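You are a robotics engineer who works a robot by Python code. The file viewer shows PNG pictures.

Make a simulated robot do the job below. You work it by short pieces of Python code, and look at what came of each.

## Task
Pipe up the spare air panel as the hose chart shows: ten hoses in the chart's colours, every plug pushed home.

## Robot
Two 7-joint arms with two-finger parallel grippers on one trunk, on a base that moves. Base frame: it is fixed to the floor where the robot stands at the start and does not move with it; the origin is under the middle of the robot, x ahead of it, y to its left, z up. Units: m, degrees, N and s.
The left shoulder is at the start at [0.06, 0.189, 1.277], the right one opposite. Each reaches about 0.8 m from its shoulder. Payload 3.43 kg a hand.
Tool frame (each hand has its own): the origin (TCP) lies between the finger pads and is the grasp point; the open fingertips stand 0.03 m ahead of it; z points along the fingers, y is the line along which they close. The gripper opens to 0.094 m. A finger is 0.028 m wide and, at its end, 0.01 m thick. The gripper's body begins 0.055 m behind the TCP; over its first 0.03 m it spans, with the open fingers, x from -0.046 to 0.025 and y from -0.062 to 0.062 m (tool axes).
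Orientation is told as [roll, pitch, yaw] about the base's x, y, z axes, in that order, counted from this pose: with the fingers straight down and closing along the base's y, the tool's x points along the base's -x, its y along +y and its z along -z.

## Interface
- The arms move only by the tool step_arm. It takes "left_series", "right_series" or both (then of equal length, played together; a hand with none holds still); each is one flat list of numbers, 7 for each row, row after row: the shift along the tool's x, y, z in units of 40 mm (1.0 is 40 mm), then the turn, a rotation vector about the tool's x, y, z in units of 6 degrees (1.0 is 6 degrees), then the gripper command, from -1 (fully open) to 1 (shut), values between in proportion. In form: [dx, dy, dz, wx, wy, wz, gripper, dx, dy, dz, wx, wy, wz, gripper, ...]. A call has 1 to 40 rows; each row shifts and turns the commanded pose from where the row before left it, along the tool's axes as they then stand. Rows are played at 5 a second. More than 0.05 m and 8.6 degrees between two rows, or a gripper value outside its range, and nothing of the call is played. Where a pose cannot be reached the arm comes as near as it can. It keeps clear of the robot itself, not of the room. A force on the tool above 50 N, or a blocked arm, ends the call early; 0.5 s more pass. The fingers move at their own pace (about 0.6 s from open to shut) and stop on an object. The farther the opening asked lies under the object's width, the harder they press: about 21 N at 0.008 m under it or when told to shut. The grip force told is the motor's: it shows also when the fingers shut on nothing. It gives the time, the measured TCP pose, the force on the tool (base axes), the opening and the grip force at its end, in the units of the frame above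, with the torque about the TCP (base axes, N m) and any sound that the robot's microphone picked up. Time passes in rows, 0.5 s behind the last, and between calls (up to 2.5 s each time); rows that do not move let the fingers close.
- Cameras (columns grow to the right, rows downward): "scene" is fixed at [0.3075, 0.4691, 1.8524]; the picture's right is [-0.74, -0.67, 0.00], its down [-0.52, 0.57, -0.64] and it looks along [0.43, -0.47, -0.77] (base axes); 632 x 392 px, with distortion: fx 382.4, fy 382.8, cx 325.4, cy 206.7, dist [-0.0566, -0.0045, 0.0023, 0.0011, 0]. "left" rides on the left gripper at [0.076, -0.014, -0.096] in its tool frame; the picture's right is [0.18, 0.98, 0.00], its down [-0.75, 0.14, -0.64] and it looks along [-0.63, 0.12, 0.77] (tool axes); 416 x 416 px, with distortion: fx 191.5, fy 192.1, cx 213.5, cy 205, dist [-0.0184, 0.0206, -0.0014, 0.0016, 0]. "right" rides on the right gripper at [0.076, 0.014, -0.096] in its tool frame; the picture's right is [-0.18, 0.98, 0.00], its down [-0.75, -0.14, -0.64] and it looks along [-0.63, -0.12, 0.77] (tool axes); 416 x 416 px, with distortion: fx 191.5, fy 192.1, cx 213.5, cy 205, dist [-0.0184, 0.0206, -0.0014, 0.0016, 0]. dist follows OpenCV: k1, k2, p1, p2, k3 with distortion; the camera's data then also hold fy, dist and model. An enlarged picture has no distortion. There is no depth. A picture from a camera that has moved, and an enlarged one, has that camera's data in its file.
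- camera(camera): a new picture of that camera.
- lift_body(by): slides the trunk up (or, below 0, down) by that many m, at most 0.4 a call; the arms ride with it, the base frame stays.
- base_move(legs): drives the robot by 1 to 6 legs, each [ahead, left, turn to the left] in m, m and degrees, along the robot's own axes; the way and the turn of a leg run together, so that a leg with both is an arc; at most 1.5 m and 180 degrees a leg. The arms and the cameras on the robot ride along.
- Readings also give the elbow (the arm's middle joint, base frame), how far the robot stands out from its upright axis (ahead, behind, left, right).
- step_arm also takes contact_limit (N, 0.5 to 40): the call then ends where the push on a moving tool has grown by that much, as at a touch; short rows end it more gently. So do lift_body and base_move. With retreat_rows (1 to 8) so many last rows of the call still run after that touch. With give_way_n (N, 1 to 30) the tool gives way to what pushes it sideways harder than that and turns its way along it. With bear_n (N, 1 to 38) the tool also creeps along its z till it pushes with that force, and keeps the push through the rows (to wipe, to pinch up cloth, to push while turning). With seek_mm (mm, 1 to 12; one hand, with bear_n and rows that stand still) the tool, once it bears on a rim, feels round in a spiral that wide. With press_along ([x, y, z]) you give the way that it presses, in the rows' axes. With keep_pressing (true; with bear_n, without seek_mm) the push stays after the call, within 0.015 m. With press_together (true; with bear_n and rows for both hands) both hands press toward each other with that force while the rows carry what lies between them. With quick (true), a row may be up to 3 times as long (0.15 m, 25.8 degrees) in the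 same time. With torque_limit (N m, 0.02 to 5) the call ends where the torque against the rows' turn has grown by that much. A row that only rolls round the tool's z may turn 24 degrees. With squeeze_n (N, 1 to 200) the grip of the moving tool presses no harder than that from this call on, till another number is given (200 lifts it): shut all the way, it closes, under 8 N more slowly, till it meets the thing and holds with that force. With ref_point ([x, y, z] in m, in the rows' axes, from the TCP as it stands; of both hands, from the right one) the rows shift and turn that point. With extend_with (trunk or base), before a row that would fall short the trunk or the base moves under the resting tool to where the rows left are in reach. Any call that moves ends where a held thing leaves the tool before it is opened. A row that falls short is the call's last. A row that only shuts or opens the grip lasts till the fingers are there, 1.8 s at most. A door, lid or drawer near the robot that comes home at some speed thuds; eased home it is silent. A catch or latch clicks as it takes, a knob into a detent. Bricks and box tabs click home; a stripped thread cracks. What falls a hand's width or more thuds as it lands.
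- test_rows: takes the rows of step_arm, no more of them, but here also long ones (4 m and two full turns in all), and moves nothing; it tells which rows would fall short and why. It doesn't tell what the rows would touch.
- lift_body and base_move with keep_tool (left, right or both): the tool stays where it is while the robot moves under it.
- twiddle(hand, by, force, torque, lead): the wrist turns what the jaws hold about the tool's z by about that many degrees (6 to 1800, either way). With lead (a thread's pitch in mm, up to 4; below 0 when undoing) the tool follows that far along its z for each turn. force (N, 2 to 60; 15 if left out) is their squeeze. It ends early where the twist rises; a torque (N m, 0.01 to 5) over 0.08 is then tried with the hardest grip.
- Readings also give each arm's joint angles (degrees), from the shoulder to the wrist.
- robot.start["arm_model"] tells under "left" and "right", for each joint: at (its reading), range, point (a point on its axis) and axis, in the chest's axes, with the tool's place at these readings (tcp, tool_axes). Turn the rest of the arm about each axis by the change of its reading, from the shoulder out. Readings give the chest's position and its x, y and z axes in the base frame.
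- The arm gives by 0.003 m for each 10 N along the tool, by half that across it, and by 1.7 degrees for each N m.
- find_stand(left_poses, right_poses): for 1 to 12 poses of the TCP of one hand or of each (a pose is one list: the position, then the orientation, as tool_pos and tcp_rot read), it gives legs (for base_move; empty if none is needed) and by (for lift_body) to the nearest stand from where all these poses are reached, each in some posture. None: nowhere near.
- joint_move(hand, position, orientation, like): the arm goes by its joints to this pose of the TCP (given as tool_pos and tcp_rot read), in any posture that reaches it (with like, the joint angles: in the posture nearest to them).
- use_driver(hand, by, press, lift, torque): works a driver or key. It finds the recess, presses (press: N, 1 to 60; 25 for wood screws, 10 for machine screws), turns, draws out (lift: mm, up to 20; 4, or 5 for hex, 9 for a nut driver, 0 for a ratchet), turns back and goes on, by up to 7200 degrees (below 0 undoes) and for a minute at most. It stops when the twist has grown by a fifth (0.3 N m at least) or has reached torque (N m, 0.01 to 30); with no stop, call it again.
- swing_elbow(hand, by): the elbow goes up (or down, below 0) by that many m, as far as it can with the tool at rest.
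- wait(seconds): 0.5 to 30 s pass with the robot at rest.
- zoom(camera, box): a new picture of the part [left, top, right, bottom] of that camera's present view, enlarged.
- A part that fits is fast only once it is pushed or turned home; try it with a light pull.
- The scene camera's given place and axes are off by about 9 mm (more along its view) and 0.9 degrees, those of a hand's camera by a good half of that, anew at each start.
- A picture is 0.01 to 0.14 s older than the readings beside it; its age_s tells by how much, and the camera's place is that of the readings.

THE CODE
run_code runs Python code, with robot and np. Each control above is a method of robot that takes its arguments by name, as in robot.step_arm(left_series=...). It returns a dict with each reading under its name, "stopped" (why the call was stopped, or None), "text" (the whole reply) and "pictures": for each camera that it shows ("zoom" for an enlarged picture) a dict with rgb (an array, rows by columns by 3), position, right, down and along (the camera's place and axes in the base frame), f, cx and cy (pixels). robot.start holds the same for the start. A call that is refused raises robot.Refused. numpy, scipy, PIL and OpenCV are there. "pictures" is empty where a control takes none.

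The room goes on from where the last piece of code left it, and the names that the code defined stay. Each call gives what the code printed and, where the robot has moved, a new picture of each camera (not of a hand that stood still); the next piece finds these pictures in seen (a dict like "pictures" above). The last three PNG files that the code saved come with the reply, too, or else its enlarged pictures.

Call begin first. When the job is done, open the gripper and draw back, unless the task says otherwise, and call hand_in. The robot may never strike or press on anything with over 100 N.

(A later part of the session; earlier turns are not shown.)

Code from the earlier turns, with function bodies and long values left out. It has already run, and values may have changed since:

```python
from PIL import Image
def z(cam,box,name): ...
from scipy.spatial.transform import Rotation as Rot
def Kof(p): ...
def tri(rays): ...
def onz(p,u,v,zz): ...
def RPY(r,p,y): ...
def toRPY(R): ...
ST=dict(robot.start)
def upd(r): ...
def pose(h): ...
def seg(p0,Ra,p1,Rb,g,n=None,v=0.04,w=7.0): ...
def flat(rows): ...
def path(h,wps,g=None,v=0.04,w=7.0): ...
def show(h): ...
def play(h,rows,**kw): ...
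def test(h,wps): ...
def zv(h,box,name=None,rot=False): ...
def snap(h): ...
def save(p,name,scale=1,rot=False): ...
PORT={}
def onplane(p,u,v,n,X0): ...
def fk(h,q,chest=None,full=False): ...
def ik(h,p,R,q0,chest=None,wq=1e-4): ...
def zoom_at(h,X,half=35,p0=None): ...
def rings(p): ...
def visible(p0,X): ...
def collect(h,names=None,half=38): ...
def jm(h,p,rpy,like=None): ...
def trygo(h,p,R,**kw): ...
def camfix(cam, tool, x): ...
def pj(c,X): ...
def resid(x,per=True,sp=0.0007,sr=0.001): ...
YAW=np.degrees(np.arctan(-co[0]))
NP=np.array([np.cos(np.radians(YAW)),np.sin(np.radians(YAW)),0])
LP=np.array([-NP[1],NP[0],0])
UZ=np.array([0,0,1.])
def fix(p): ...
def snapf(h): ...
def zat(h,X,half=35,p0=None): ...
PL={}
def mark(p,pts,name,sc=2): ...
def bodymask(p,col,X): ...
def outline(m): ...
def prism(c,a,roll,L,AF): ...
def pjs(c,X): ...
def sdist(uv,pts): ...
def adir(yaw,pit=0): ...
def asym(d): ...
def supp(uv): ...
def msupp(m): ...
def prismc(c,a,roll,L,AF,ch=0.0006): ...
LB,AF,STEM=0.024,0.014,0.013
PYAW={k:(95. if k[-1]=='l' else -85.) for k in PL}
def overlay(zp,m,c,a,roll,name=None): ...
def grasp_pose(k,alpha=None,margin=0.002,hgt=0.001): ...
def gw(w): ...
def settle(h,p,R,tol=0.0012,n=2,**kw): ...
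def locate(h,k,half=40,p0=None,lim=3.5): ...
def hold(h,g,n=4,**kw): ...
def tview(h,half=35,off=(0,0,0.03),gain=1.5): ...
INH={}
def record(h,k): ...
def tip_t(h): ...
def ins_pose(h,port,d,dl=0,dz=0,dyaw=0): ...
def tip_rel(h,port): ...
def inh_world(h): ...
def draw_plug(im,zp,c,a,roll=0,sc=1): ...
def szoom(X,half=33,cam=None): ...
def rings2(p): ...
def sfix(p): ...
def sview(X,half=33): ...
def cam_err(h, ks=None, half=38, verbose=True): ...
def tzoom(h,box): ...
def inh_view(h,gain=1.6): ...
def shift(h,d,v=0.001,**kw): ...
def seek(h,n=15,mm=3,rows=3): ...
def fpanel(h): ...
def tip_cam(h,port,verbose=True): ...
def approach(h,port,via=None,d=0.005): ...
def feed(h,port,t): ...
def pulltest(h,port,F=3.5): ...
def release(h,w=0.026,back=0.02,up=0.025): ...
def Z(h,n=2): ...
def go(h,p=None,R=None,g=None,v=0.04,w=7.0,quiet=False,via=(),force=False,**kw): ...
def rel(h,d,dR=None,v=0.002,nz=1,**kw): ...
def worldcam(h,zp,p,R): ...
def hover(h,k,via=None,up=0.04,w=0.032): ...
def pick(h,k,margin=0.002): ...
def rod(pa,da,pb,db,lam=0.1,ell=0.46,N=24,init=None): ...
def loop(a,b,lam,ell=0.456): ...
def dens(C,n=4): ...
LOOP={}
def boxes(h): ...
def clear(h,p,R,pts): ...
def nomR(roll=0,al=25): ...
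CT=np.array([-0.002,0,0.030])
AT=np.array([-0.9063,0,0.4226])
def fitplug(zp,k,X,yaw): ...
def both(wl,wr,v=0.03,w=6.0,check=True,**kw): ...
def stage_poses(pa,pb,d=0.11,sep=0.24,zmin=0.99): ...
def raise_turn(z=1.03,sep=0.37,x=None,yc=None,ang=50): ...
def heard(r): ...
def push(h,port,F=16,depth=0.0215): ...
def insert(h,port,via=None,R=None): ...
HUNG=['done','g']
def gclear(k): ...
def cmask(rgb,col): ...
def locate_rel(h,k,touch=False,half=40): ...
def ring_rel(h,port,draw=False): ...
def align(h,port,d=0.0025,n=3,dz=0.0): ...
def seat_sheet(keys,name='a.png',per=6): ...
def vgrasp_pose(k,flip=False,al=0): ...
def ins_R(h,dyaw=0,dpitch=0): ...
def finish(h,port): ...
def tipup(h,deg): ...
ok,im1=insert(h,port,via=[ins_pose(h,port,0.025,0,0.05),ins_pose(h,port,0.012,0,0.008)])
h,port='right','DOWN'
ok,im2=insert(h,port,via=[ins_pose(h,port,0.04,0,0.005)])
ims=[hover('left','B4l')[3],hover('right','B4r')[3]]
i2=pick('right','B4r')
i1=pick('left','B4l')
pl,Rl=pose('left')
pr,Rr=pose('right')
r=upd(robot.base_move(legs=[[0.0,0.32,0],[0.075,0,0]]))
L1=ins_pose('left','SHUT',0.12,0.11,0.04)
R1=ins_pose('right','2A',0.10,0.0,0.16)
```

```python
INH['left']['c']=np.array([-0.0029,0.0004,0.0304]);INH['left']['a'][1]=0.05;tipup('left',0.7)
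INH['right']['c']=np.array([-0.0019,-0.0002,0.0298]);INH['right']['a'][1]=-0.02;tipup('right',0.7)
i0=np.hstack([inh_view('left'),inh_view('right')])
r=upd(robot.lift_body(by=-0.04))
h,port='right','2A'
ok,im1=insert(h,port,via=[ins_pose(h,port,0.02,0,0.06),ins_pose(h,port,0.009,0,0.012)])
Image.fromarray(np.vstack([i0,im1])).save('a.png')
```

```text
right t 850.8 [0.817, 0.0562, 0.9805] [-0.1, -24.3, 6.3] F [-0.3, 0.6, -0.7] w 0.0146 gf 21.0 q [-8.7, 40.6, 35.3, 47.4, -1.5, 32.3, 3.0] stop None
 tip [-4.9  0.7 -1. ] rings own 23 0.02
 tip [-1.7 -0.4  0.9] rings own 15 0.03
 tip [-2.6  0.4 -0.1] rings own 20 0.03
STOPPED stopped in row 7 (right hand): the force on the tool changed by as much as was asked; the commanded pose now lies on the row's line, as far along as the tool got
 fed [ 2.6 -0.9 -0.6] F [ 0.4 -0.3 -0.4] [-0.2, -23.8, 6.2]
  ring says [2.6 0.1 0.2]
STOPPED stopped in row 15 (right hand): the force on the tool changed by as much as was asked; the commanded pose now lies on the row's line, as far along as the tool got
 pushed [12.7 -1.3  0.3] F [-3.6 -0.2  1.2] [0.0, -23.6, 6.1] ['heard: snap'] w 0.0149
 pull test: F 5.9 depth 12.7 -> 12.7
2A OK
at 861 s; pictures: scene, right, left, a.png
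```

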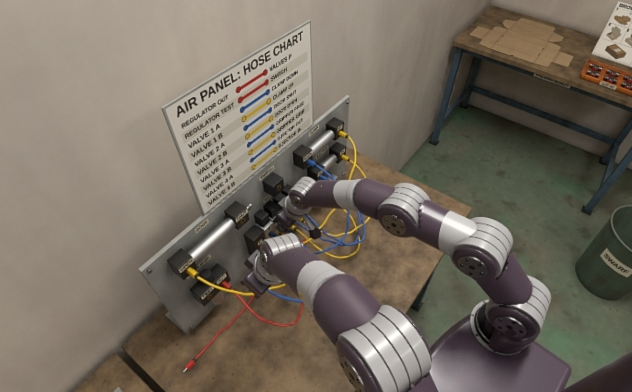

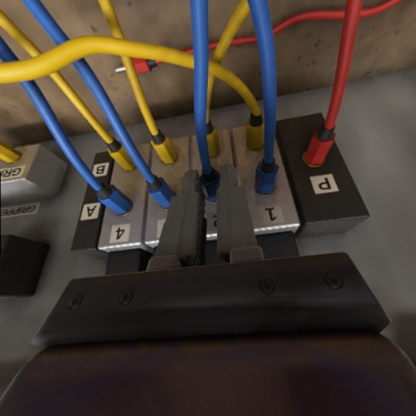

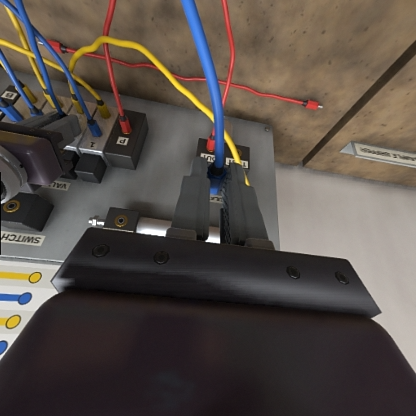

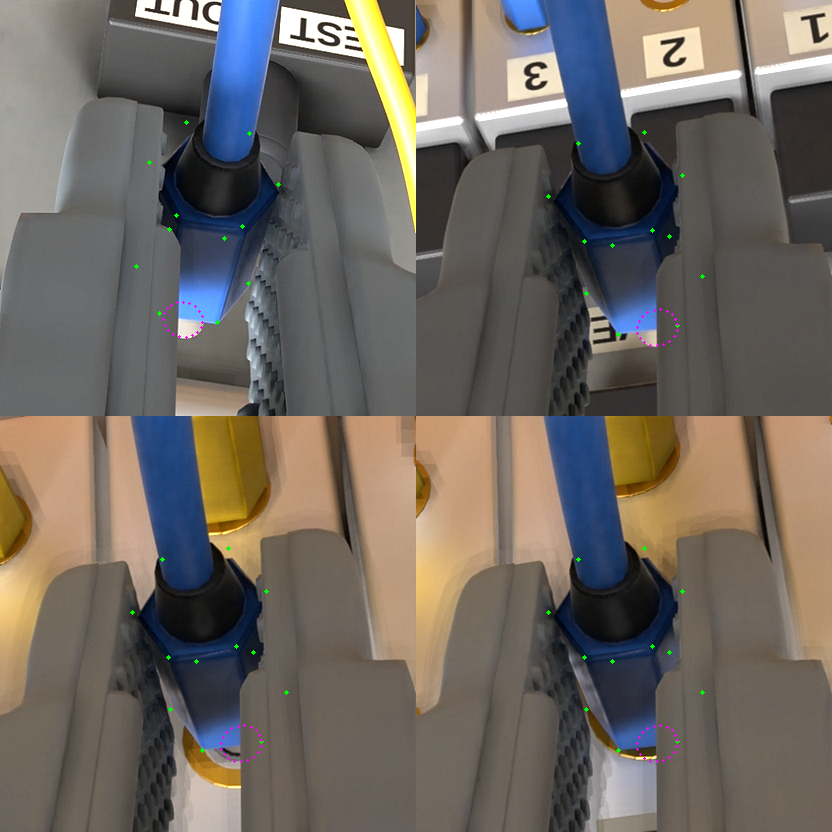

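```python
release(h,0.023,back=0.008,up=0.035)
go(h,pose(h)[0]-NP*0.14+UZ*0.18-LP*0.12,None,via=[(pose(h)[0]-NP*0.04+UZ*0.09,None),(pose(h)[0]-NP*0.10+UZ*0.16,None)])
r=upd(robot.lift_body(by=0.05))
h,port='left','SHUT'
ok,im2=insert(h,port,via=[ins_pose(h,port,0.07,0,0.03),ins_pose(h,port,0.03,0,0.003)])
Image.fromarray(im2).save('a.png')
if ok: release(h,0.024);go(h,pose(h)[0]-NP*0.12+UZ*0.05+LP*0.10,None)
```

```text
right t 863.2 [0.8255, 0.0565, 1.0165] [0.0, -23.7, 6.0] F [-0.3, 0.6, 0.2] w 0.0226 gf 0.1 q [-8.5, 40.4, 31.2, 46.0, -1.1, 38.5, 2.6] stop None
right t 865.9 [0.6984, -0.0786, 1.1923] [0.1, -23.8, 5.9] F [0.8, 0.4, 0.2] w 0.0226 gf 0.1 q [8.8, 1.1, 34.2, 72.2, 8.4, 49.5, -19.5] stop None
left t 875.7 [0.8044, 0.173, 1.1293] [0.1, -24.7, 3.6] F [-0.5, 0.2, -1.0] w 0.0144 gf 20.9 q [-20.1, 37.8, 24.8, 47.7, -13.4, 47.5, 31.3] stop None
 tip [-5.1 -1.3  2.5] rings own 25 0.04
 tip [-2.7  0.7  1. ] rings own 17 0.03
 tip [-2.2  0.9 -0.5] rings own 19 0.04
 tip [-2.1  0.8  0.7] rings own 17 0.03
 fed [ 2.3  0.4 -0.2] F [-4.2 -0.1 -1.6] [0.1, -24.5, 3.6]
  ring says [2.3 0.2 0.2]
STOPPED stopped in row 15 (left hand): the force on the tool changed by as much as was asked; the commanded pose now lies on the row's line, as far along as the tool got
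 pushed [11.1 -0.1  0.4] F [-7.   0.8  0.7] [0.4, -23.9, 3.8] ['heard: snap'] w 0.0145
 pull test: F 6.0 depth 11.1 -> 11.1
SHUT OK
left t 889.0 [0.8015, 0.1749, 1.1532] [-0.1, -24.9, 3.5] F [0.0, 0.8, -0.4] w 0.0237 gf 0.0 q [-20.0, 36.5, 22.9, 48.3, -12.7, 49.9, 30.3] stop None
left t 890.7 [0.6754, 0.2643, 1.2017] [-0.3, -24.8, 3.6] F [-0.4, 0.3, 0.0] w 0.0237 gf 0.0 q [-13.9, -2.0, 36.5, 82.7, -11.4, 39.6, 25.3] stop None
at 891 s; pictures: scene, right, left, a.png
```

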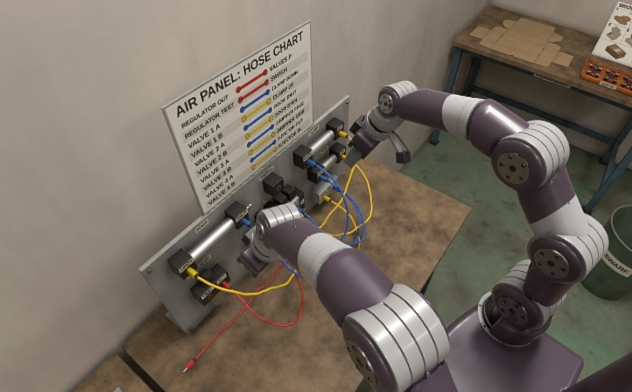

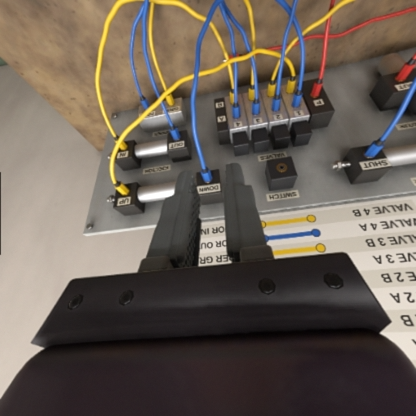

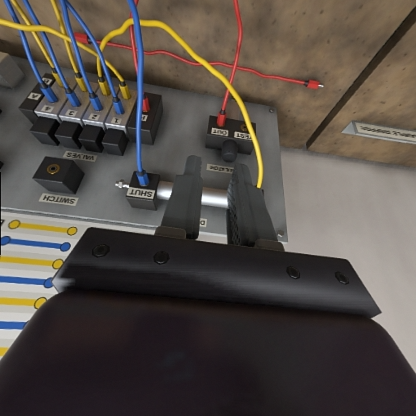

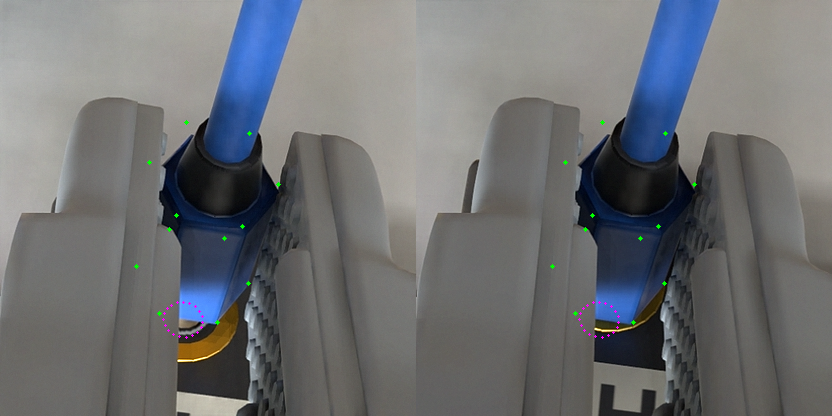

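```python
for k in('B4l','B4r'): PL.pop(k)
HUNG.append('e')
both([((0.60,0.42,1.16),RPY(0,-15,35))],[((0.54,-0.16,1.16),RPY(0,-15,0))])
r=upd(robot.lift_body(by=0.05))
r=upd(robot.base_move(legs=[[0.09,0.02,0]]));print(r['stopped'],ST['robot x, y, heading'],ST['chest position'])
p,R=vgrasp_pose('R1l')
print({k2:np.round(min(clear('left',p+UZ*d,R,LOOP[k2]) for d in(0,0.02,0.04,0.06,0.1))[0],3) for k2 in HUNG})
go('left',p+[-0.08,0.04,0.20],R,g=gw(0.034))
pl=snapf('left')
go('left',p+UZ*0.05,R,via=[(p+[-0.02,0.03,0.09],R)],v=0.02)
e,_,_,im=locate_rel('left','R1l');Image.fromarray(im).save('a.png');save(pl,'b.png',2)
```

```text
left t 893.0 [0.5993, 0.4197, 1.1613] [0.3, -15.1, 35.1] F [0.0, -0.1, -0.6] w 0.0237 gf 0.1 q [6.9, -9.3, 43.9, 93.2, -11.6, 39.5, 36.8] stop None
right t 893.0 [0.5431, -0.1593, 1.1608] [0.1, -14.9, 0.0] F [0.2, 0.3, -0.1] w 0.0226 gf 0.1 q [26.5, -14.3, 42.9, 101.8, 11.5, 36.8, -35.5] stop None
None [0.2564, 0.1832, -0.2] [0.259, 0.1823, 1.28]
{'done': np.float64(0.367), 'g': np.float64(0.367), 'i': np.float64(0.407), 'h': np.float64(0.406), 'a': np.float64(0.092), 'f': np.float64(0.048), 'd': np.float64(0.287), 'c': np.float64(0.287), 'e': np.float64(0.211)}
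left t 899.2 [0.7084, 0.5271, 1.0301] [0.2, 0.2, 96.4] F [0.9, -0.5, 0.4] w 0.0333 gf 0.0 q [22.0, 27.1, 45.4, 71.9, 0.3, 35.7, 74.5] stop None
left t 901.7 [0.7862, 0.4852, 0.8828] [-0.1, -0.1, 97.0] F [0.4, -0.6, 0.4] w 0.0333 gf 0.0 q [14.0, 64.9, 34.5, 44.7, -0.1, 35.8, 83.3] stop None
  R1l [0.7852 0.4852 0.807 ] 95.8 rms 1.06 moved [-2.5 -1.9  0. ]
at 902 s; pictures: scene, right, left, a.png, b.png
```

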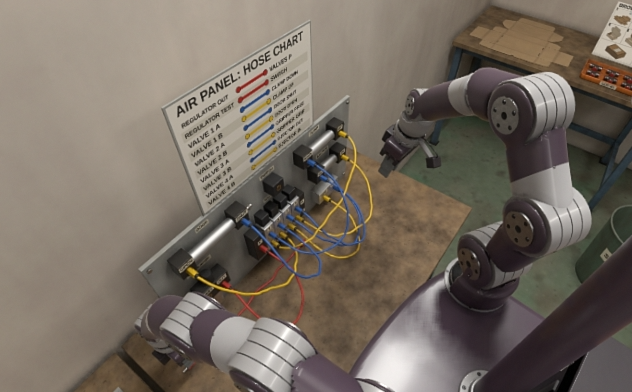

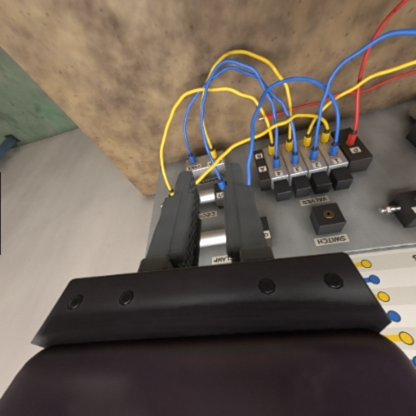

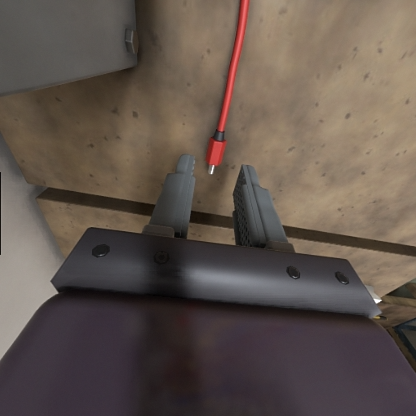

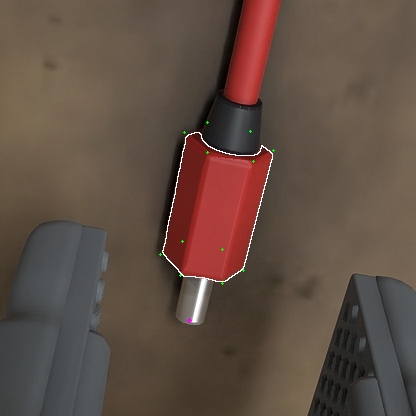

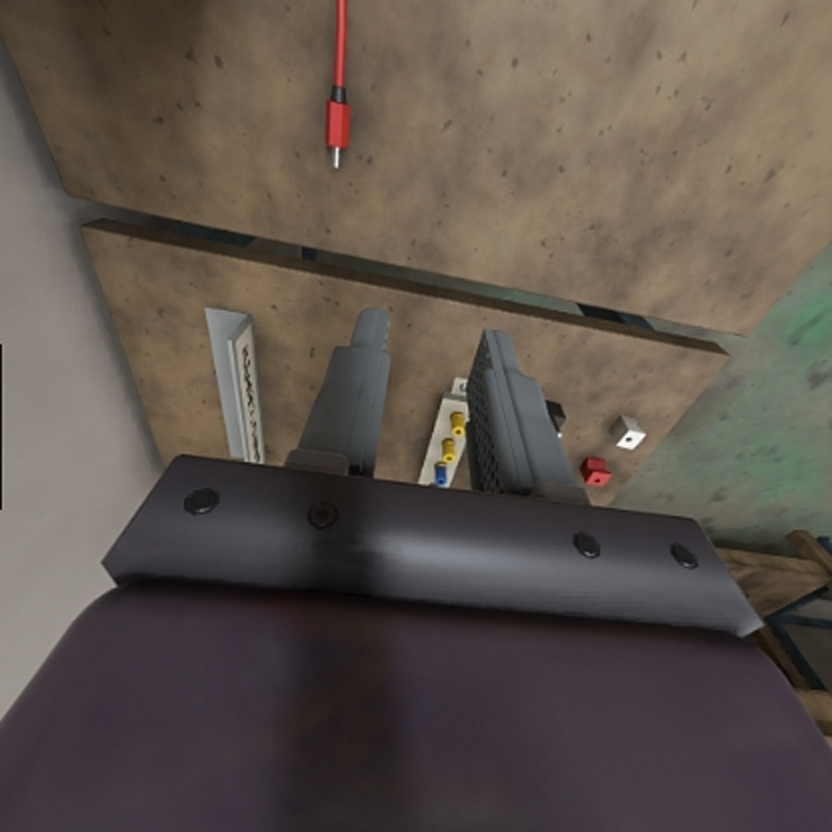

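```python
h='left'
p,R=vgrasp_pose('R1l')
go(h,p+UZ*0.004,R,v=0.015)
r=rel(h,-UZ*0.010,v=0.001,nz=0,contact_limit=2.5);print(pose(h)[0])
hold(h,1,5);show(h)
p=pose(h)[0]
go(h,(0.755,0.66,0.94),RPY(0,-8,96),via=[(p+[0,0.005,0.02],None)],v=0.012,contact_limit=6)
assert not ST['stopped']
go(h,(0.69,0.73,1.08),RPY(0,-25,96),v=0.015,contact_limit=6)
a=z('scene',[130,230,350,392],'a.png')
```

```text
left t 903.1 [0.7855, 0.4858, 0.833] [-0.2, 0.1, 95.8] F [1.0, 0.6, -1.3] w 0.0333 gf 0.1 q [14.0, 75.7, 30.9, 38.3, 0.2, 34.9, 82.0] stop None
STOPPED stopped in row 7 (left hand): the force on the tool changed by as much as was asked; the commanded pose now lies on the row's line, as far along as the tool got
[0.7865 0.4851 0.8296]
left t 906.3 [0.7865, 0.4846, 0.8295] [-0.1, 0.1, 95.9] F [-0.2, 0.9, -0.7] w 0.0147 gf 20.9 q [14.0, 76.8, 30.3, 37.6, 0.1, 35.2, 82.0] stop None
left t 915.5 [0.7561, 0.6591, 0.9403] [0.4, -8.2, 95.9] F [-0.1, -0.4, -0.6] w 0.0147 gf 20.7 q [30.7, 62.4, 29.5, 44.0, -11.5, 41.5, 73.9] stop None
left t 922.9 [0.6879, 0.731, 1.0813] [-0.2, -25.0, 96.3] F [-0.4, 0.6, 0.3] w 0.0147 gf 21.7 q [36.1, 32.3, 40.4, 61.0, -35.8, 38.8, 87.2] stop None
a.png (389, 632, 3) {'position': array([0.3075, 0.4691, 1.8524]), 'right': array([-0.7419, -0.6705,  0.    ]), 'down': array([-0.5161,  0.5711, -0.6384]), 'along': array([ 0.428 , -0.4737, -0.7697]), 'f': 891.5, 'cx': 522.1, 'cy': -54.4, 'age_s': 0.064}
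at 923 s; pictures: scene, left, a.png
```

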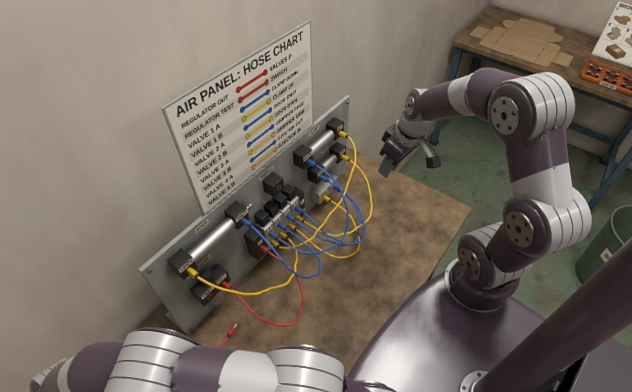

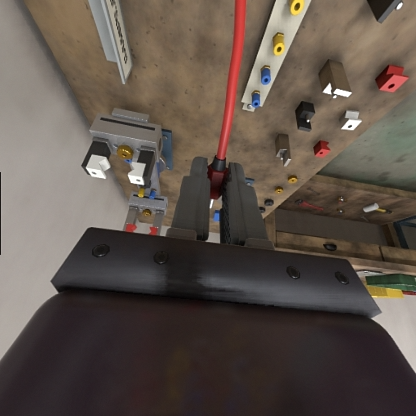

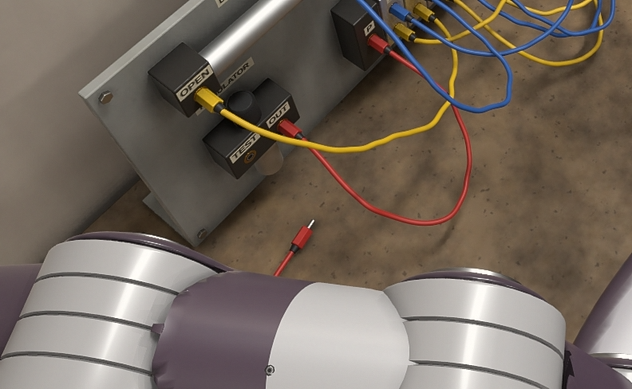

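```python
go(h,(0.65,0.64,1.24),RPY(0,-35,96),v=0.02)
r=upd(robot.lift_body(by=0.11));show(h)
go('right',(0.60,-0.32,1.28),RPY(0,-15,-10))
r=upd(robot.base_move(legs=[[-0.11,0,0],[0,-0.20,0]]));print(r['stopped'],ST['robot x, y, heading'],ST['chest position']);show('left')
go('left',(0.60,0.0,1.35),RPY(0,-28,45),via=[((0.56,0.22,1.35),RPY(0,-28,65))],v=0.02)
r=upd(robot.wait(seconds=2))
```

```text
left t 925.6 [0.6506, 0.6452, 1.2381] [-0.1, -34.7, 95.8] F [-1.0, 0.2, -0.7] w 0.0147 gf 21.3 q [25.0, -0.4, 43.7, 81.0, -43.1, 51.8, 97.2] stop None
left t 927.9 [0.6509, 0.6451, 1.3481] [-0.2, -34.6, 95.6] F [-0.2, 0.0, -0.3] w 0.0147 gf 20.7 q [25.0, -0.6, 44.2, 80.4, -42.9, 52.0, 97.0] stop None
right t 930.2 [0.5966, -0.32, 1.2788] [0.1, -14.9, -9.9] F [-0.7, -0.3, 0.6] w 0.0226 gf 0.2 q [53.0, 8.5, 37.5, 87.8, 17.5, 36.6, -56.5] stop None
None [0.1508, -0.0226, 0.0] [0.1499, -0.0235, 1.3975]
left t 933.6 [0.541, 0.4416, 1.3501] [-0.2, -34.9, 95.8] F [0.6, -0.5, -0.6] w 0.0147 gf 21.4 q [24.9, -2.5, 49.4, 76.9, -43.0, 52.2, 97.0] stop None
left t 940.6 [0.6004, 0.0003, 1.348] [0.0, -27.9, 45.2] F [0.4, -0.8, -0.7] w 0.0147 gf 21.1 q [-36.0, 8.6, 34.2, 82.4, -34.2, 55.4, 101.3] stop None
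at 943 s; pictures: scene, right, left
```

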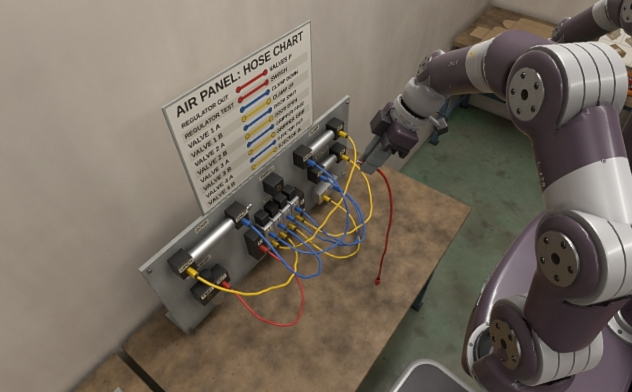

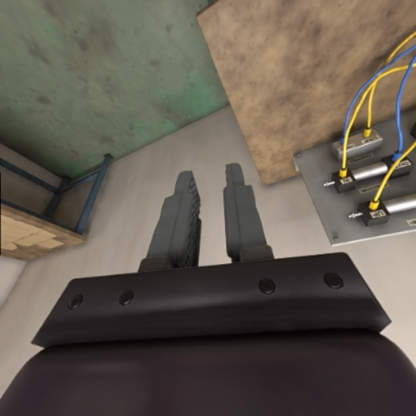

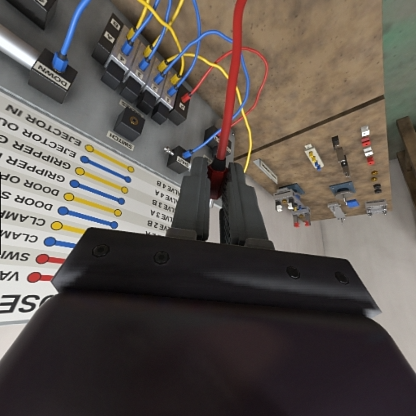

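```python
ps=sfix(snap('scene'));print(onz(ps,377,283,0.88))
r=upd(robot.lift_body(by=-0.05))
go('left',(0.555,0.10,1.22),RPY(0,-28,65),v=0.015)
r=upd(robot.lift_body(by=-0.04))
go('left',(0.53,0.23,1.10),RPY(0,-22,88),v=0.015)
r=upd(robot.lift_body(by=-0.07))
go('left',(0.505,0.44,0.87),RPY(0,0,95),via=[((0.515,0.34,0.96),RPY(0,-12,95))],v=0.015)
go(h,(0.505,0.443,0.836),RPY(0,0,95),v=0.012)
r=rel(h,-UZ*0.012,v=0.001,nz=0,contact_limit=2.5);pp=pose(h)[0];print(pp)
hold(h,gw(0.032),4);rel(h,UZ*0.12,v=0.02)
PL['R1l']=np.r_[pp[:2],0.807];PYAW['R1l']=95
go('left',(0.49,0.42,0.98),RPY(0,-12,50))
```

```text
[ 0.5424 -0.017   0.88  ]
left t 947.9 [0.5534, 0.0973, 1.2192] [0.3, -28.1, 64.6] F [-0.2, -0.6, -0.9] w 0.0147 gf 20.9 q [-27.0, 3.2, 46.0, 94.0, -40.6, 46.0, 122.9] stop None
left t 953.6 [0.5288, 0.2306, 1.0986] [-0.3, -21.9, 88.0] F [-0.2, -1.6, -0.5] w 0.0147 gf 21.1 q [-2.4, 6.1, 55.7, 94.1, -44.7, 32.1, 130.5] stop None
left t 960.1 [0.5066, 0.4421, 0.8695] [0.0, 0.1, 95.1] F [-0.1, 0.5, 0.2] w 0.0147 gf 21.0 q [42.9, 57.6, 23.7, 82.9, 0.2, 15.8, 52.1] stop None
left t 961.3 [0.5066, 0.4423, 0.835] [0.0, 0.2, 95.1] F [0.2, 0.6, -0.3] w 0.0147 gf 21.4 q [43.0, 63.6, 23.7, 78.2, 0.4, 14.4, 51.8] stop None
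STOPPED stopped in row 10 (left hand): the force on the tool changed by as much as was asked; the commanded pose now lies on the row's line, as far along as the tool got
[0.5068 0.4407 0.831 ]
left t 968.6 [0.4898, 0.4216, 0.9797] [0.1, -12.2, 50.0] F [0.9, 0.1, -0.9] w 0.0317 gf 0.0 q [41.3, 27.2, 36.1, 101.5, -31.1, 3.6, 39.5] stop None
at 969 s; pictures: scene, right, left
```

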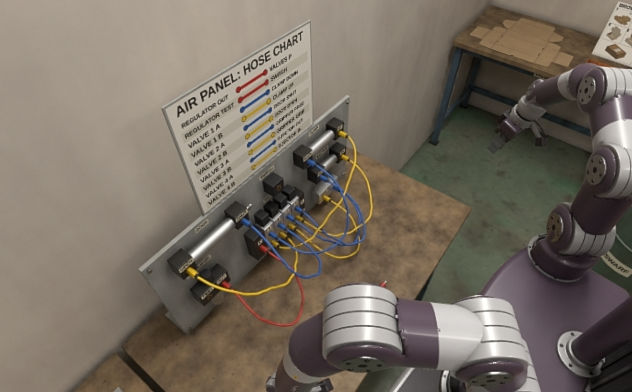

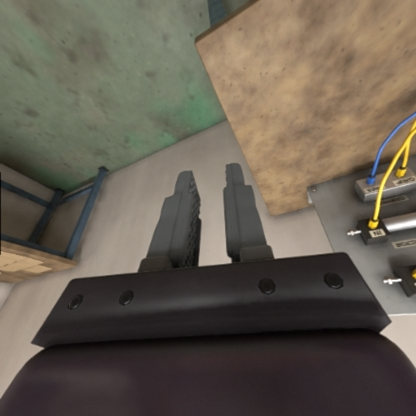

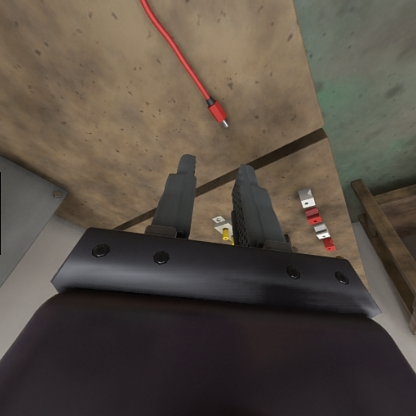

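```python
go('left',(0.52,0.24,1.05),RPY(0,-8,50))
r=upd(robot.base_move(legs=[[-0.025,0.20,0]]));print(r['stopped'],ST['robot x, y, heading'])
r=upd(robot.lift_body(by=-0.05));print(ST['chest position'])
go('left',(0.49,0.40,0.97),RPY(0,-12,50));go('right',(0.52,-0.02,0.98),RPY(0,-12,-45),g=gw(0.032))
PL['R1r']=np.array([0.54,-0.055,0.807]);PYAW['R1r']=-88
ims=[locate('left','R1l')[1],locate('right','R1r')[1]]
Image.fromarray(np.hstack(ims)).save('b.png')
for roll in(0,-15,-25,-35,-45):
    R=nomR(roll);print(roll,(-R[:,2]).round(2),{k2:tuple(np.round(np.array(min(clear('left',PORT['TEST']-NP*d-R@(CT+AT*0.012),R,LOOP[k2]) for d in(0,0.01,0.02)))*[1000,1]).astype(int).tolist()) for k2 in('a','f','e')})
```

```text
left t 970.3 [0.5229, 0.2398, 1.0461] [0.2, -8.0, 50.0] F [0.5, 0.0, -0.1] w 0.0317 gf 0.1 q [9.6, 8.0, 40.6, 109.3, -18.6, 16.9, 57.9] stop None
None [0.1236, 0.1793, 0.1]
[0.1237, 0.1797, 1.2018]
left t 975.0 [0.4864, 0.4002, 0.9697] [0.0, -11.9, 49.6] F [0.6, 0.4, -0.5] w 0.0317 gf 0.1 q [-0.4, 0.1, 58.6, 101.9, -38.3, 14.8, 86.7] stop None
right t 977.5 [0.5211, -0.0172, 0.9831] [0.0, -11.9, -44.8] F [0.6, -0.6, 0.6] w 0.0316 gf 0.1 q [-3.8, -5.1, 68.0, 87.7, -23.2, 23.1, 69.6] stop None
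R1l [0.505  0.4421 0.807 ] 94.8 rms 0.65 moved [-1.8  1.4  0. ]
R1r [ 0.5418 -0.0549  0.807 ] -85.5 rms 0.51 moved [1.8 0.1 0. ]
0 [-0.42 -0.04  0.91] {'a': (23, 0), 'f': (-18, 3), 'e': (103, 2)}
-15 [-0.44  0.19  0.88] {'a': (22, 0), 'f': (-12, 3), 'e': (124, 2)}
-25 [-0.46  0.34  0.82] {'a': (23, 0), 'f': (5, 2), 'e': (138, 2)}
-35 [-0.47  0.48  0.74] {'a': (25, 0), 'f': (17, 2), 'e': (152, 2)}
-45 [-0.48  0.6   0.64] {'a': (28, 0), 'f': (33, 2), 'e': (166, 2)}
at 977 s; pictures: scene, right, left, b.png
```

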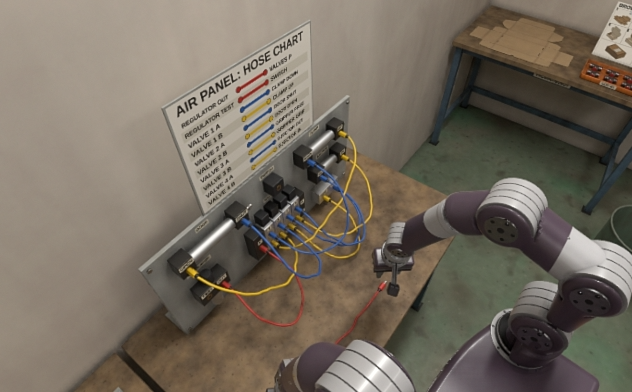

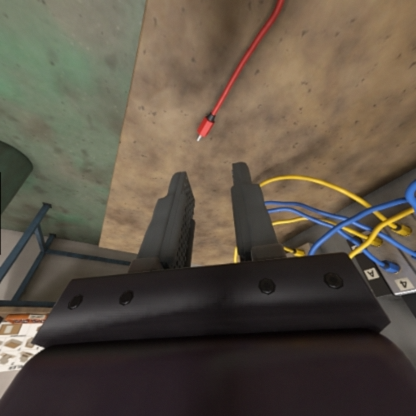

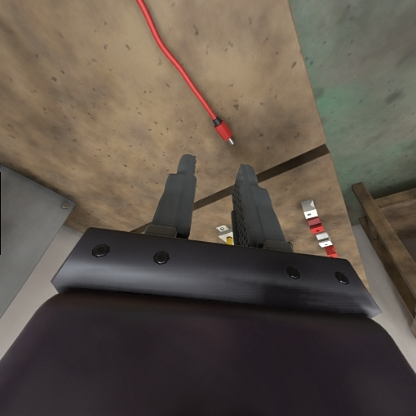

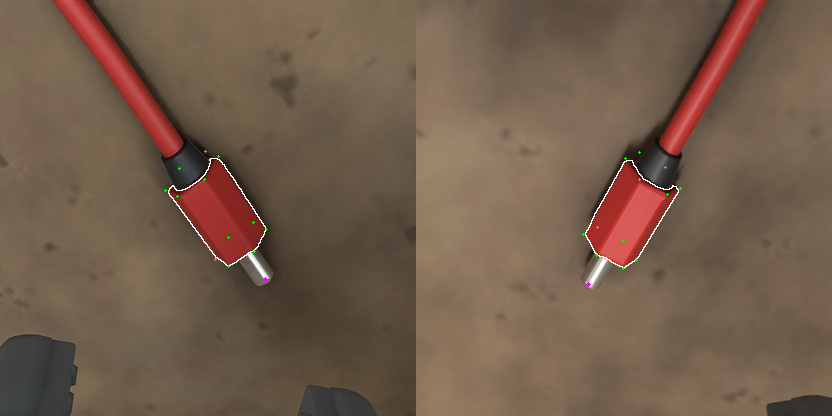

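```python
ims=[hover('left','R1l')[3],hover('right','R1r')[3]]
i2=pick('right','R1r');Image.fromarray(i2).save('a.png')
i1=pick('left','R1l')
Image.fromarray(np.vstack([i1,i2])).save('a.png')
pl,Rl=pose('left');pr,Rr=pose('right')
both([(pl+[0,-0.002,0.03],None)],[(pr+[0,0.002,0.03],None)],v=0.012)
raise_turn(z=1.14,x=0.53,yc=0.21)
r=upd(robot.base_move(legs=[[0.04,0.02,0]]));print(r['stopped'],ST['robot x, y, heading'],ST['chest position'])
L1=ins_pose('left','TEST',0.19,0.06,0.17);R1=ins_pose('right','SWITCH',0.17,0.08,0.06)
both([L1],[R1])
Image.fromarray(np.hstack([inh_view('left'),inh_view('right')])).save('b.png')
```

```text
left t 979.9 [0.5061, 0.4228, 0.8751] [0.2, -24.9, 94.9] F [-0.1, 0.9, -0.2] w 0.0317 gf 0.1 q [-5.7, 18.5, 77.0, 64.0, -46.7, 34.7, 142.7] stop None
  R1l [0.5045 0.4418 0.807 ] 95.2 rms 0.83 moved [-0.6 -0.3  0. ]
right t 982.4 [0.5415, -0.0429, 0.8716] [-0.1, -25.2, -85.7] F [-0.9, 0.4, 0.7] w 0.0316 gf 0.1 q [-8.4, 20.2, 81.5, 52.3, -44.9, 37.0, 133.1] stop None
  R1r [ 0.5426 -0.0544  0.807 ] -85.8 rms 0.96 moved [0.7 0.4 0. ]
STOPPED stopped in row 8 (right hand): the force on the tool changed by as much as was asked; the commanded pose now lies on the row's line, as far along as the tool got
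  R1r [ 0.5413 -0.0537  0.807 ] -87.0 rms 1.12 moved [-1.3  0.7  0. ]
  corner z 0.8001 axial err 2.0 lat 1.1 yaw -1.2
STOPPED stopped in row 7 (right hand): the force on the tool changed by as much as was asked; the commanded pose now lies on the row's line, as far along as the tool got
  R1r [ 0.5416 -0.0537  0.807 ] -86.8 rms 0.92 moved [0.3 0.1 0. ]
  corner z 0.8 axial err -0.6 lat -0.4 yaw -0.1
  in hand right [-0.0024  0.      0.0301] [-0.9078  0.      0.4195] width 0.0149 grip 21.6
STOPPED stopped in row 7 (left hand): the force on the tool changed by as much as was asked; the commanded pose now lies on the row's line, as far along as the tool got
  R1l [0.505  0.4393 0.807 ] 96.2 rms 0.76 moved [ 0.5 -2.4  0. ]
  corner z 0.8006 axial err -0.8 lat -0.1 yaw 1.2
  in hand left [-0.0022  0.0006  0.03  ] [-0.9078  0.      0.4195] width 0.0148 grip 21.3
left t 995.8 [0.5064, 0.4246, 0.8646] [0.2, -25.0, 94.8] F [0.7, 0.1, 0.0] w 0.0148 gf 21.0 q [-5.6, 20.6, 77.8, 61.8, -47.5, 34.2, 143.5] stop None
right t 995.8 [0.5419, -0.0371, 0.863] [-0.1, -24.9, -86.7] F [0.2, 0.3, -0.4] w 0.0149 gf 20.8 q [-9.1, 22.4, 81.0, 50.6, -43.9, 37.3, 134.0] stop None
left t 998.6 [0.5103, 0.3952, 1.1403] [-0.3, -25.3, 56.0] F [0.5, 0.3, 1.4] w 0.0148 gf 21.1 q [-9.7, -18.9, 50.9, 102.0, -36.6, 40.4, 92.6] stop None
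right t 998.6 [0.5473, 0.0274, 1.1412] [-0.4, -25.1, -44.5] F [0.5, 0.2, 0.1] w 0.0149 gf 21.3 q [-17.9, -18.9, 61.3, 85.6, -32.7, 44.9, 84.7] stop None
None [0.1626, 0.1983, -0.2] [0.1646, 0.2009, 1.2223]
left t 1003.1 [0.5995, 0.3824, 1.136] [-0.2, -25.2, 5.4] F [-0.6, 0.1, 0.1] w 0.0148 gf 20.9 q [-2.9, -8.0, 36.7, 109.8, -11.4, 16.8, 18.4] stop None
right t 1003.1 [0.6448, 0.0993, 1.1873] [-0.1, -24.9, 5.4] F [-0.7, 0.0, 0.3] w 0.0149 gf 21.5 q [-13.5, -10.3, 47.5, 84.0, -6.3, 34.2, 12.6] stop None
at 1003 s; pictures: scene, right, left, a.png, b.png
```

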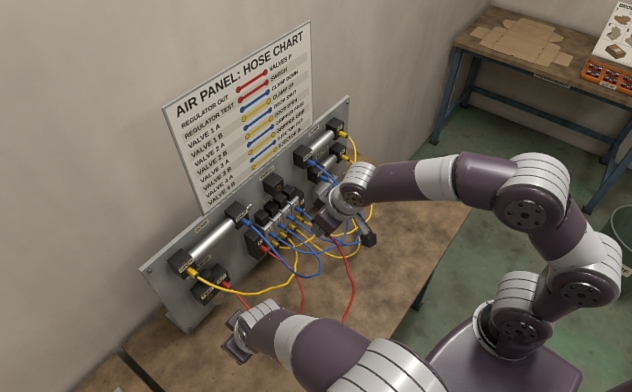

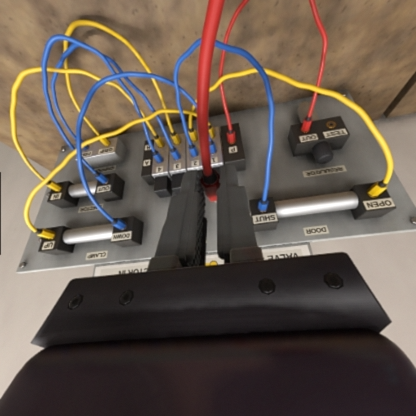

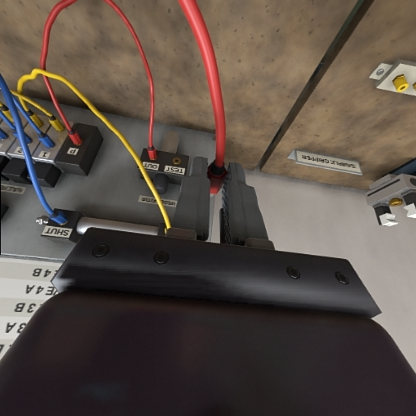

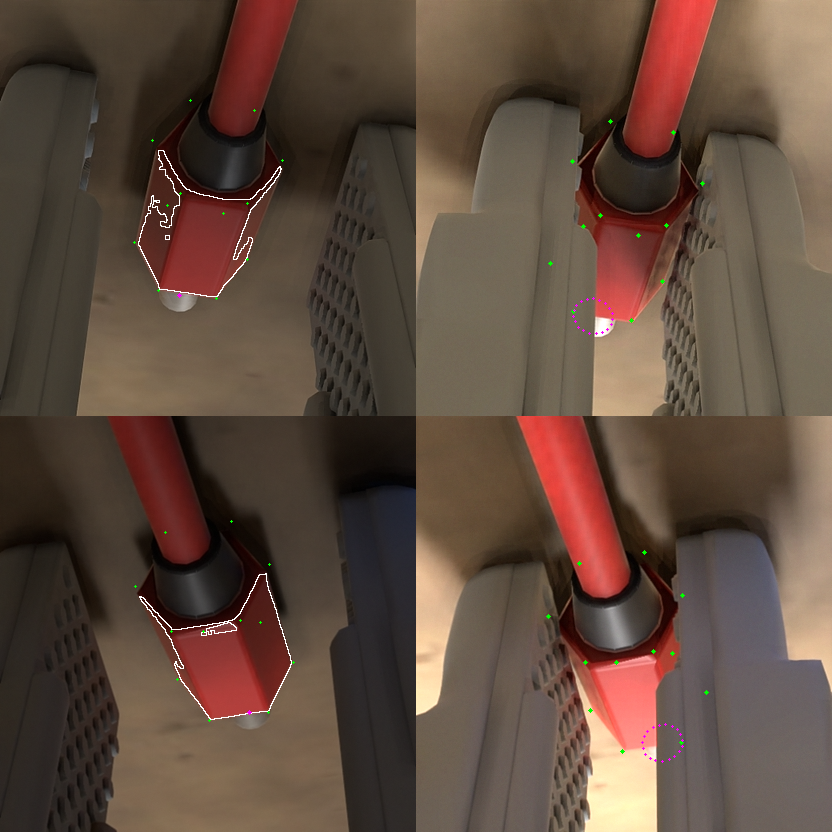

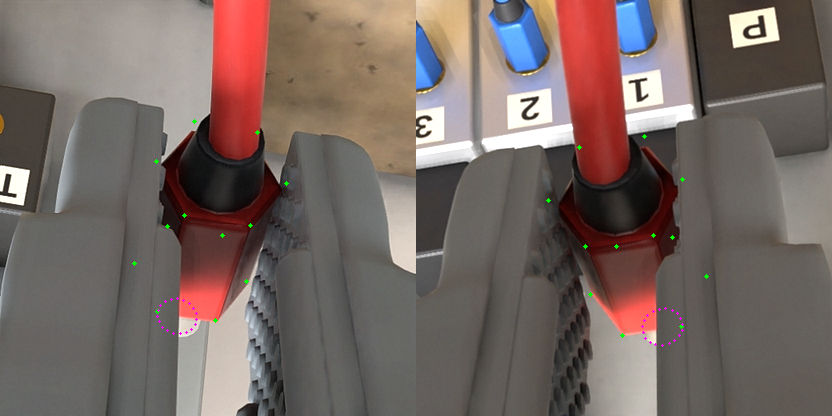

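```python
ROLL={'left':-40.,'right':0.}
def ins_R(h,dyaw=0,dpitch=0):
    a=INH[h]['a'];al=np.degrees(np.arctan2(a[2],-a[0]))
    return Rot.from_rotvec(NP*np.radians(ROLL[h])).as_matrix()@RPY(0,-al-dpitch,YAW+dyaw-0.7*np.degrees(a[1]))
INH['left']['a'][1]=0.015;tipup('left',0.7)
W=[ins_pose('left','TEST',*w) for w in[(0.15,0.06,0.07),(0.07,0.03,0.01),(0.03,0.005,0.0),(0.005,0,0)]]
for p,R in W: print({k2:int(clear('left',p,R,LOOP[k2])[0]*1000) for k2 in('a','f','e')})
r=upd(robot.lift_body(by=-0.04))
R1=ins_pose('right','SWITCH',0.12,0.09,0.045)
both([W[0],W[1]],[ins_pose('right','SWITCH',0.15,0.09,0.045),R1],v=0.02)
h,port='left','TEST'
go(h,*W[3],via=[W[2]],v=0.015,contact_limit=6)
Image.fromarray(inh_view(h)).save('a.png');print(ring_rel(h,port))
b=z('scene',[160,190,340,340],'b.png')
```

```text
{'a': 153, 'f': 90, 'e': 197}
{'a': 64, 'f': 49, 'e': 181}
{'a': 32, 'f': 29, 'e': 160}
{'a': 26, 'f': 25, 'e': 159}
left t 1007.7 [0.7216, 0.3784, 0.9704] [-42.6, -18.8, 21.0] F [0.1, 0.0, 0.4] w 0.0148 gf 21.0 q [14.2, 26.1, 56.3, 62.6, 77.6, 41.3, -65.4] stop None
right t 1007.7 [0.6944, 0.1138, 1.1716] [0.1, -25.1, 5.7] F [0.2, 0.2, -0.3] w 0.0149 gf 21.2 q [-13.6, 0.7, 41.7, 72.6, -5.0, 40.3, 11.0] stop None
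left t 1011.2 [0.7864, 0.3577, 0.9596] [-42.4, -18.5, 20.9] F [0.2, -0.3, -0.1] w 0.0146 gf 21.0 q [9.8, 41.9, 44.4, 51.5, 71.9, 40.6, -53.4] stop None
(array([-0.0068,  0.0014, -0.001 ]), 20, np.float64(0.02571887687826888))
b.png (389, 632, 3) {'position': array([0.3075, 0.4691, 1.8524]), 'right': array([-0.7419, -0.6705,  0.    ]), 'down': array([-0.5161,  0.5711, -0.6384]), 'along': array([ 0.428 , -0.4737, -0.7697]), 'f': 977.4, 'cx': 512.5, 'cy': 43.5, 'age_s': 0.07}
at 1011 s; pictures: scene, right, left, a.png, b.png
```

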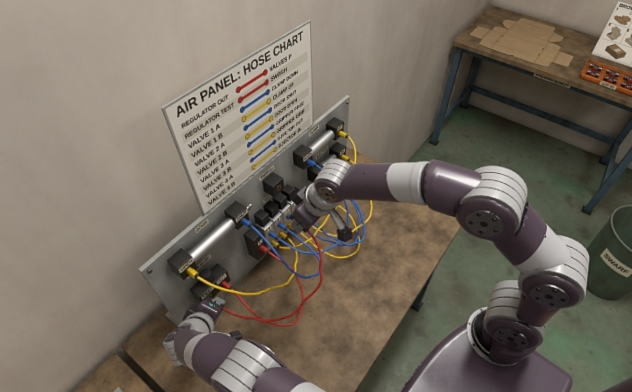

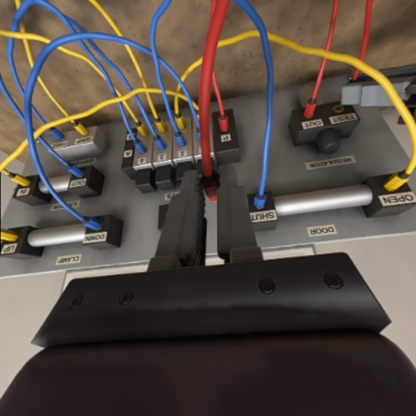

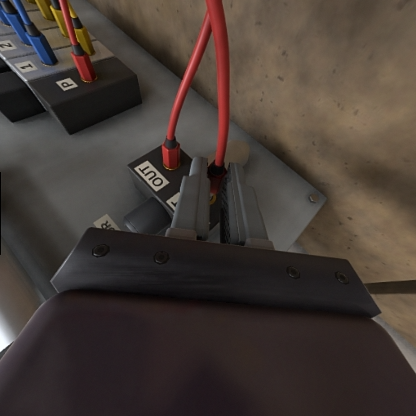

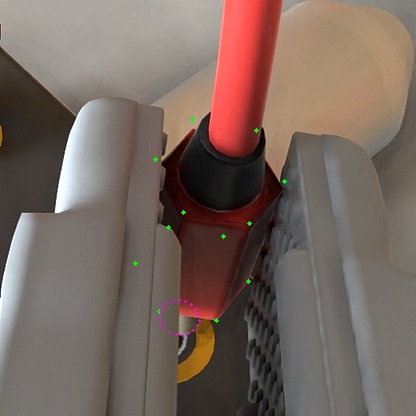

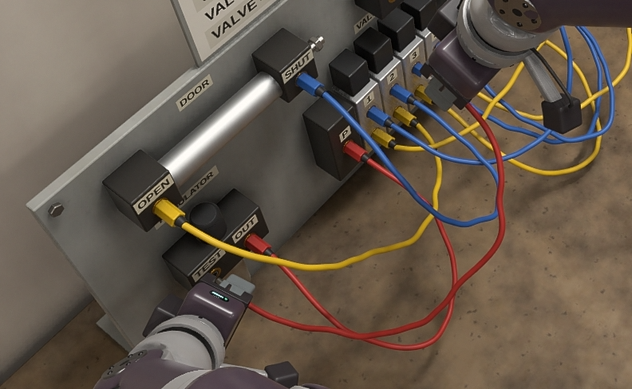

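```python
ok,im=finish(h,port);Image.fromarray(im).save('a.png')
if ok:
    hold(h,gw(0.024),4);p,R=pose(h)
    go(h,p-R[:,2]*0.035,R,v=0.01)
    go(h,p-NP*0.14+LP*0.12+UZ*0.12,RPY(-15,-20,10),via=[(p-NP*0.06+LP*0.08+UZ*0.05,R)],v=0.025)
```

```text
tip [-6.8  1.4 -1.1] rings own 20 0.02
 tip [-3.7  0.7  0.2] rings own 21 0.02
 tip [-2.5 -0.6 -0.1] rings own 24 0.03
 tip [-2.   0.   0.4] rings own 22 0.05
STOPPED stopped in row 6 (left hand): the force on the tool changed by as much as was asked; the commanded pose now lies on the row's line, as far along as the tool got
 fed [ 3.6  0.1 -0.4] F [ 0.8 -0.9 -1.6] [-42.4, -18.0, 20.6]
  ring says [ 3.6 -0.1  0.3]
STOPPED stopped in row 14 (left hand): the force on the tool changed by as much as was asked; the commanded pose now lies on the row's line, as far along as the tool got
 pushed [13.5  0.2 -0.4] F [-4.7  0.8 -0.3] [-42.6, -17.8, 20.8] ['heard: snap'] w 0.0146
 pull test: F 3.8 depth 13.5 -> 13.4
TEST OK
left t 1022.4 [0.7888, 0.3772, 0.9851] [-42.5, -18.1, 20.7] F [-0.5, -0.8, 0.0] w 0.024 gf 0.1 q [11.9, 40.7, 41.3, 52.5, 67.1, 43.4, -49.1] stop None
left t 1025.0 [0.6532, 0.4613, 1.0818] [-15.2, -20.4, 10.1] F [-0.1, 0.8, 0.8] w 0.024 gf 0.2 q [17.6, 3.6, 43.2, 86.6, 33.9, 33.1, -36.8] stop None
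at 1025 s; pictures: scene, left, a.png
```

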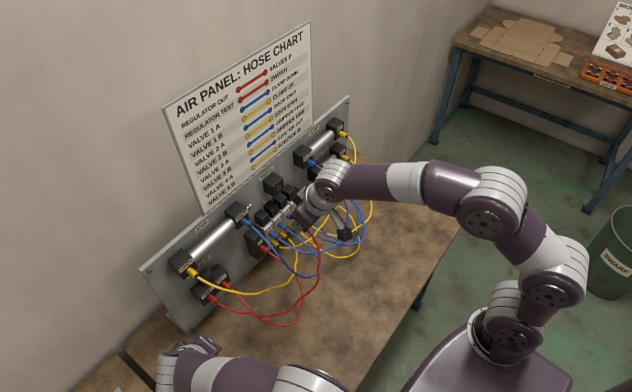

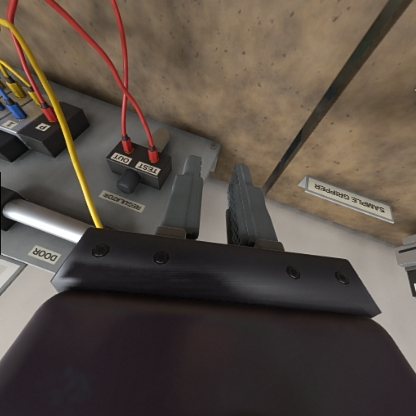

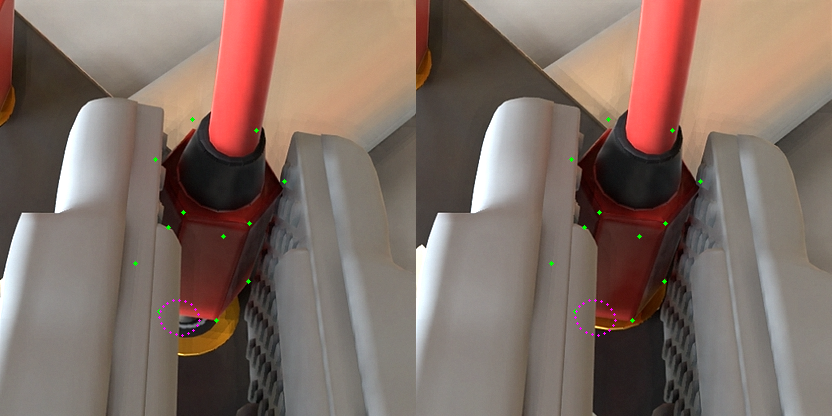

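```python
r=upd(robot.lift_body(by=0.03))
h,port='right','SWITCH'
p,R=ins_pose(h,port,0.007)
go(h,p,R,via=[ins_pose(h,port,0.06,0.05,0.07),ins_pose(h,port,0.025,0.0,0.02)],v=0.015,contact_limit=6)
print(fpanel(h),ring_rel(h,port))
Image.fromarray(inh_view(h)).save('a.png')
b=z('scene',[160,170,340,330],'b.png')
```

```text
right t 1033.7 [0.8156, 0.0365, 1.1287] [0.2, -25.0, 5.2] F [-0.4, -0.4, -0.6] w 0.0149 gf 21.6 q [-1.9, 32.4, 31.5, 49.2, 2.3, 41.9, -4.8] stop None
[-0.4 -0.4 -0.6] (array([-0.0073,  0.0014,  0.0024]), 18, np.float64(0.07513881520770495))
b.png (389, 632, 3) {'position': array([0.3075, 0.4691, 1.8524]), 'right': array([-0.7419, -0.6705,  0.    ]), 'down': array([-0.5161,  0.5711, -0.6384]), 'along': array([ 0.428 , -0.4737, -0.7697]), 'f': 917.5, 'cx': 500.2, 'cy': 89.4, 'age_s': 0.091}
at 1034 s; pictures: scene, right, left, a.png, b.png
```

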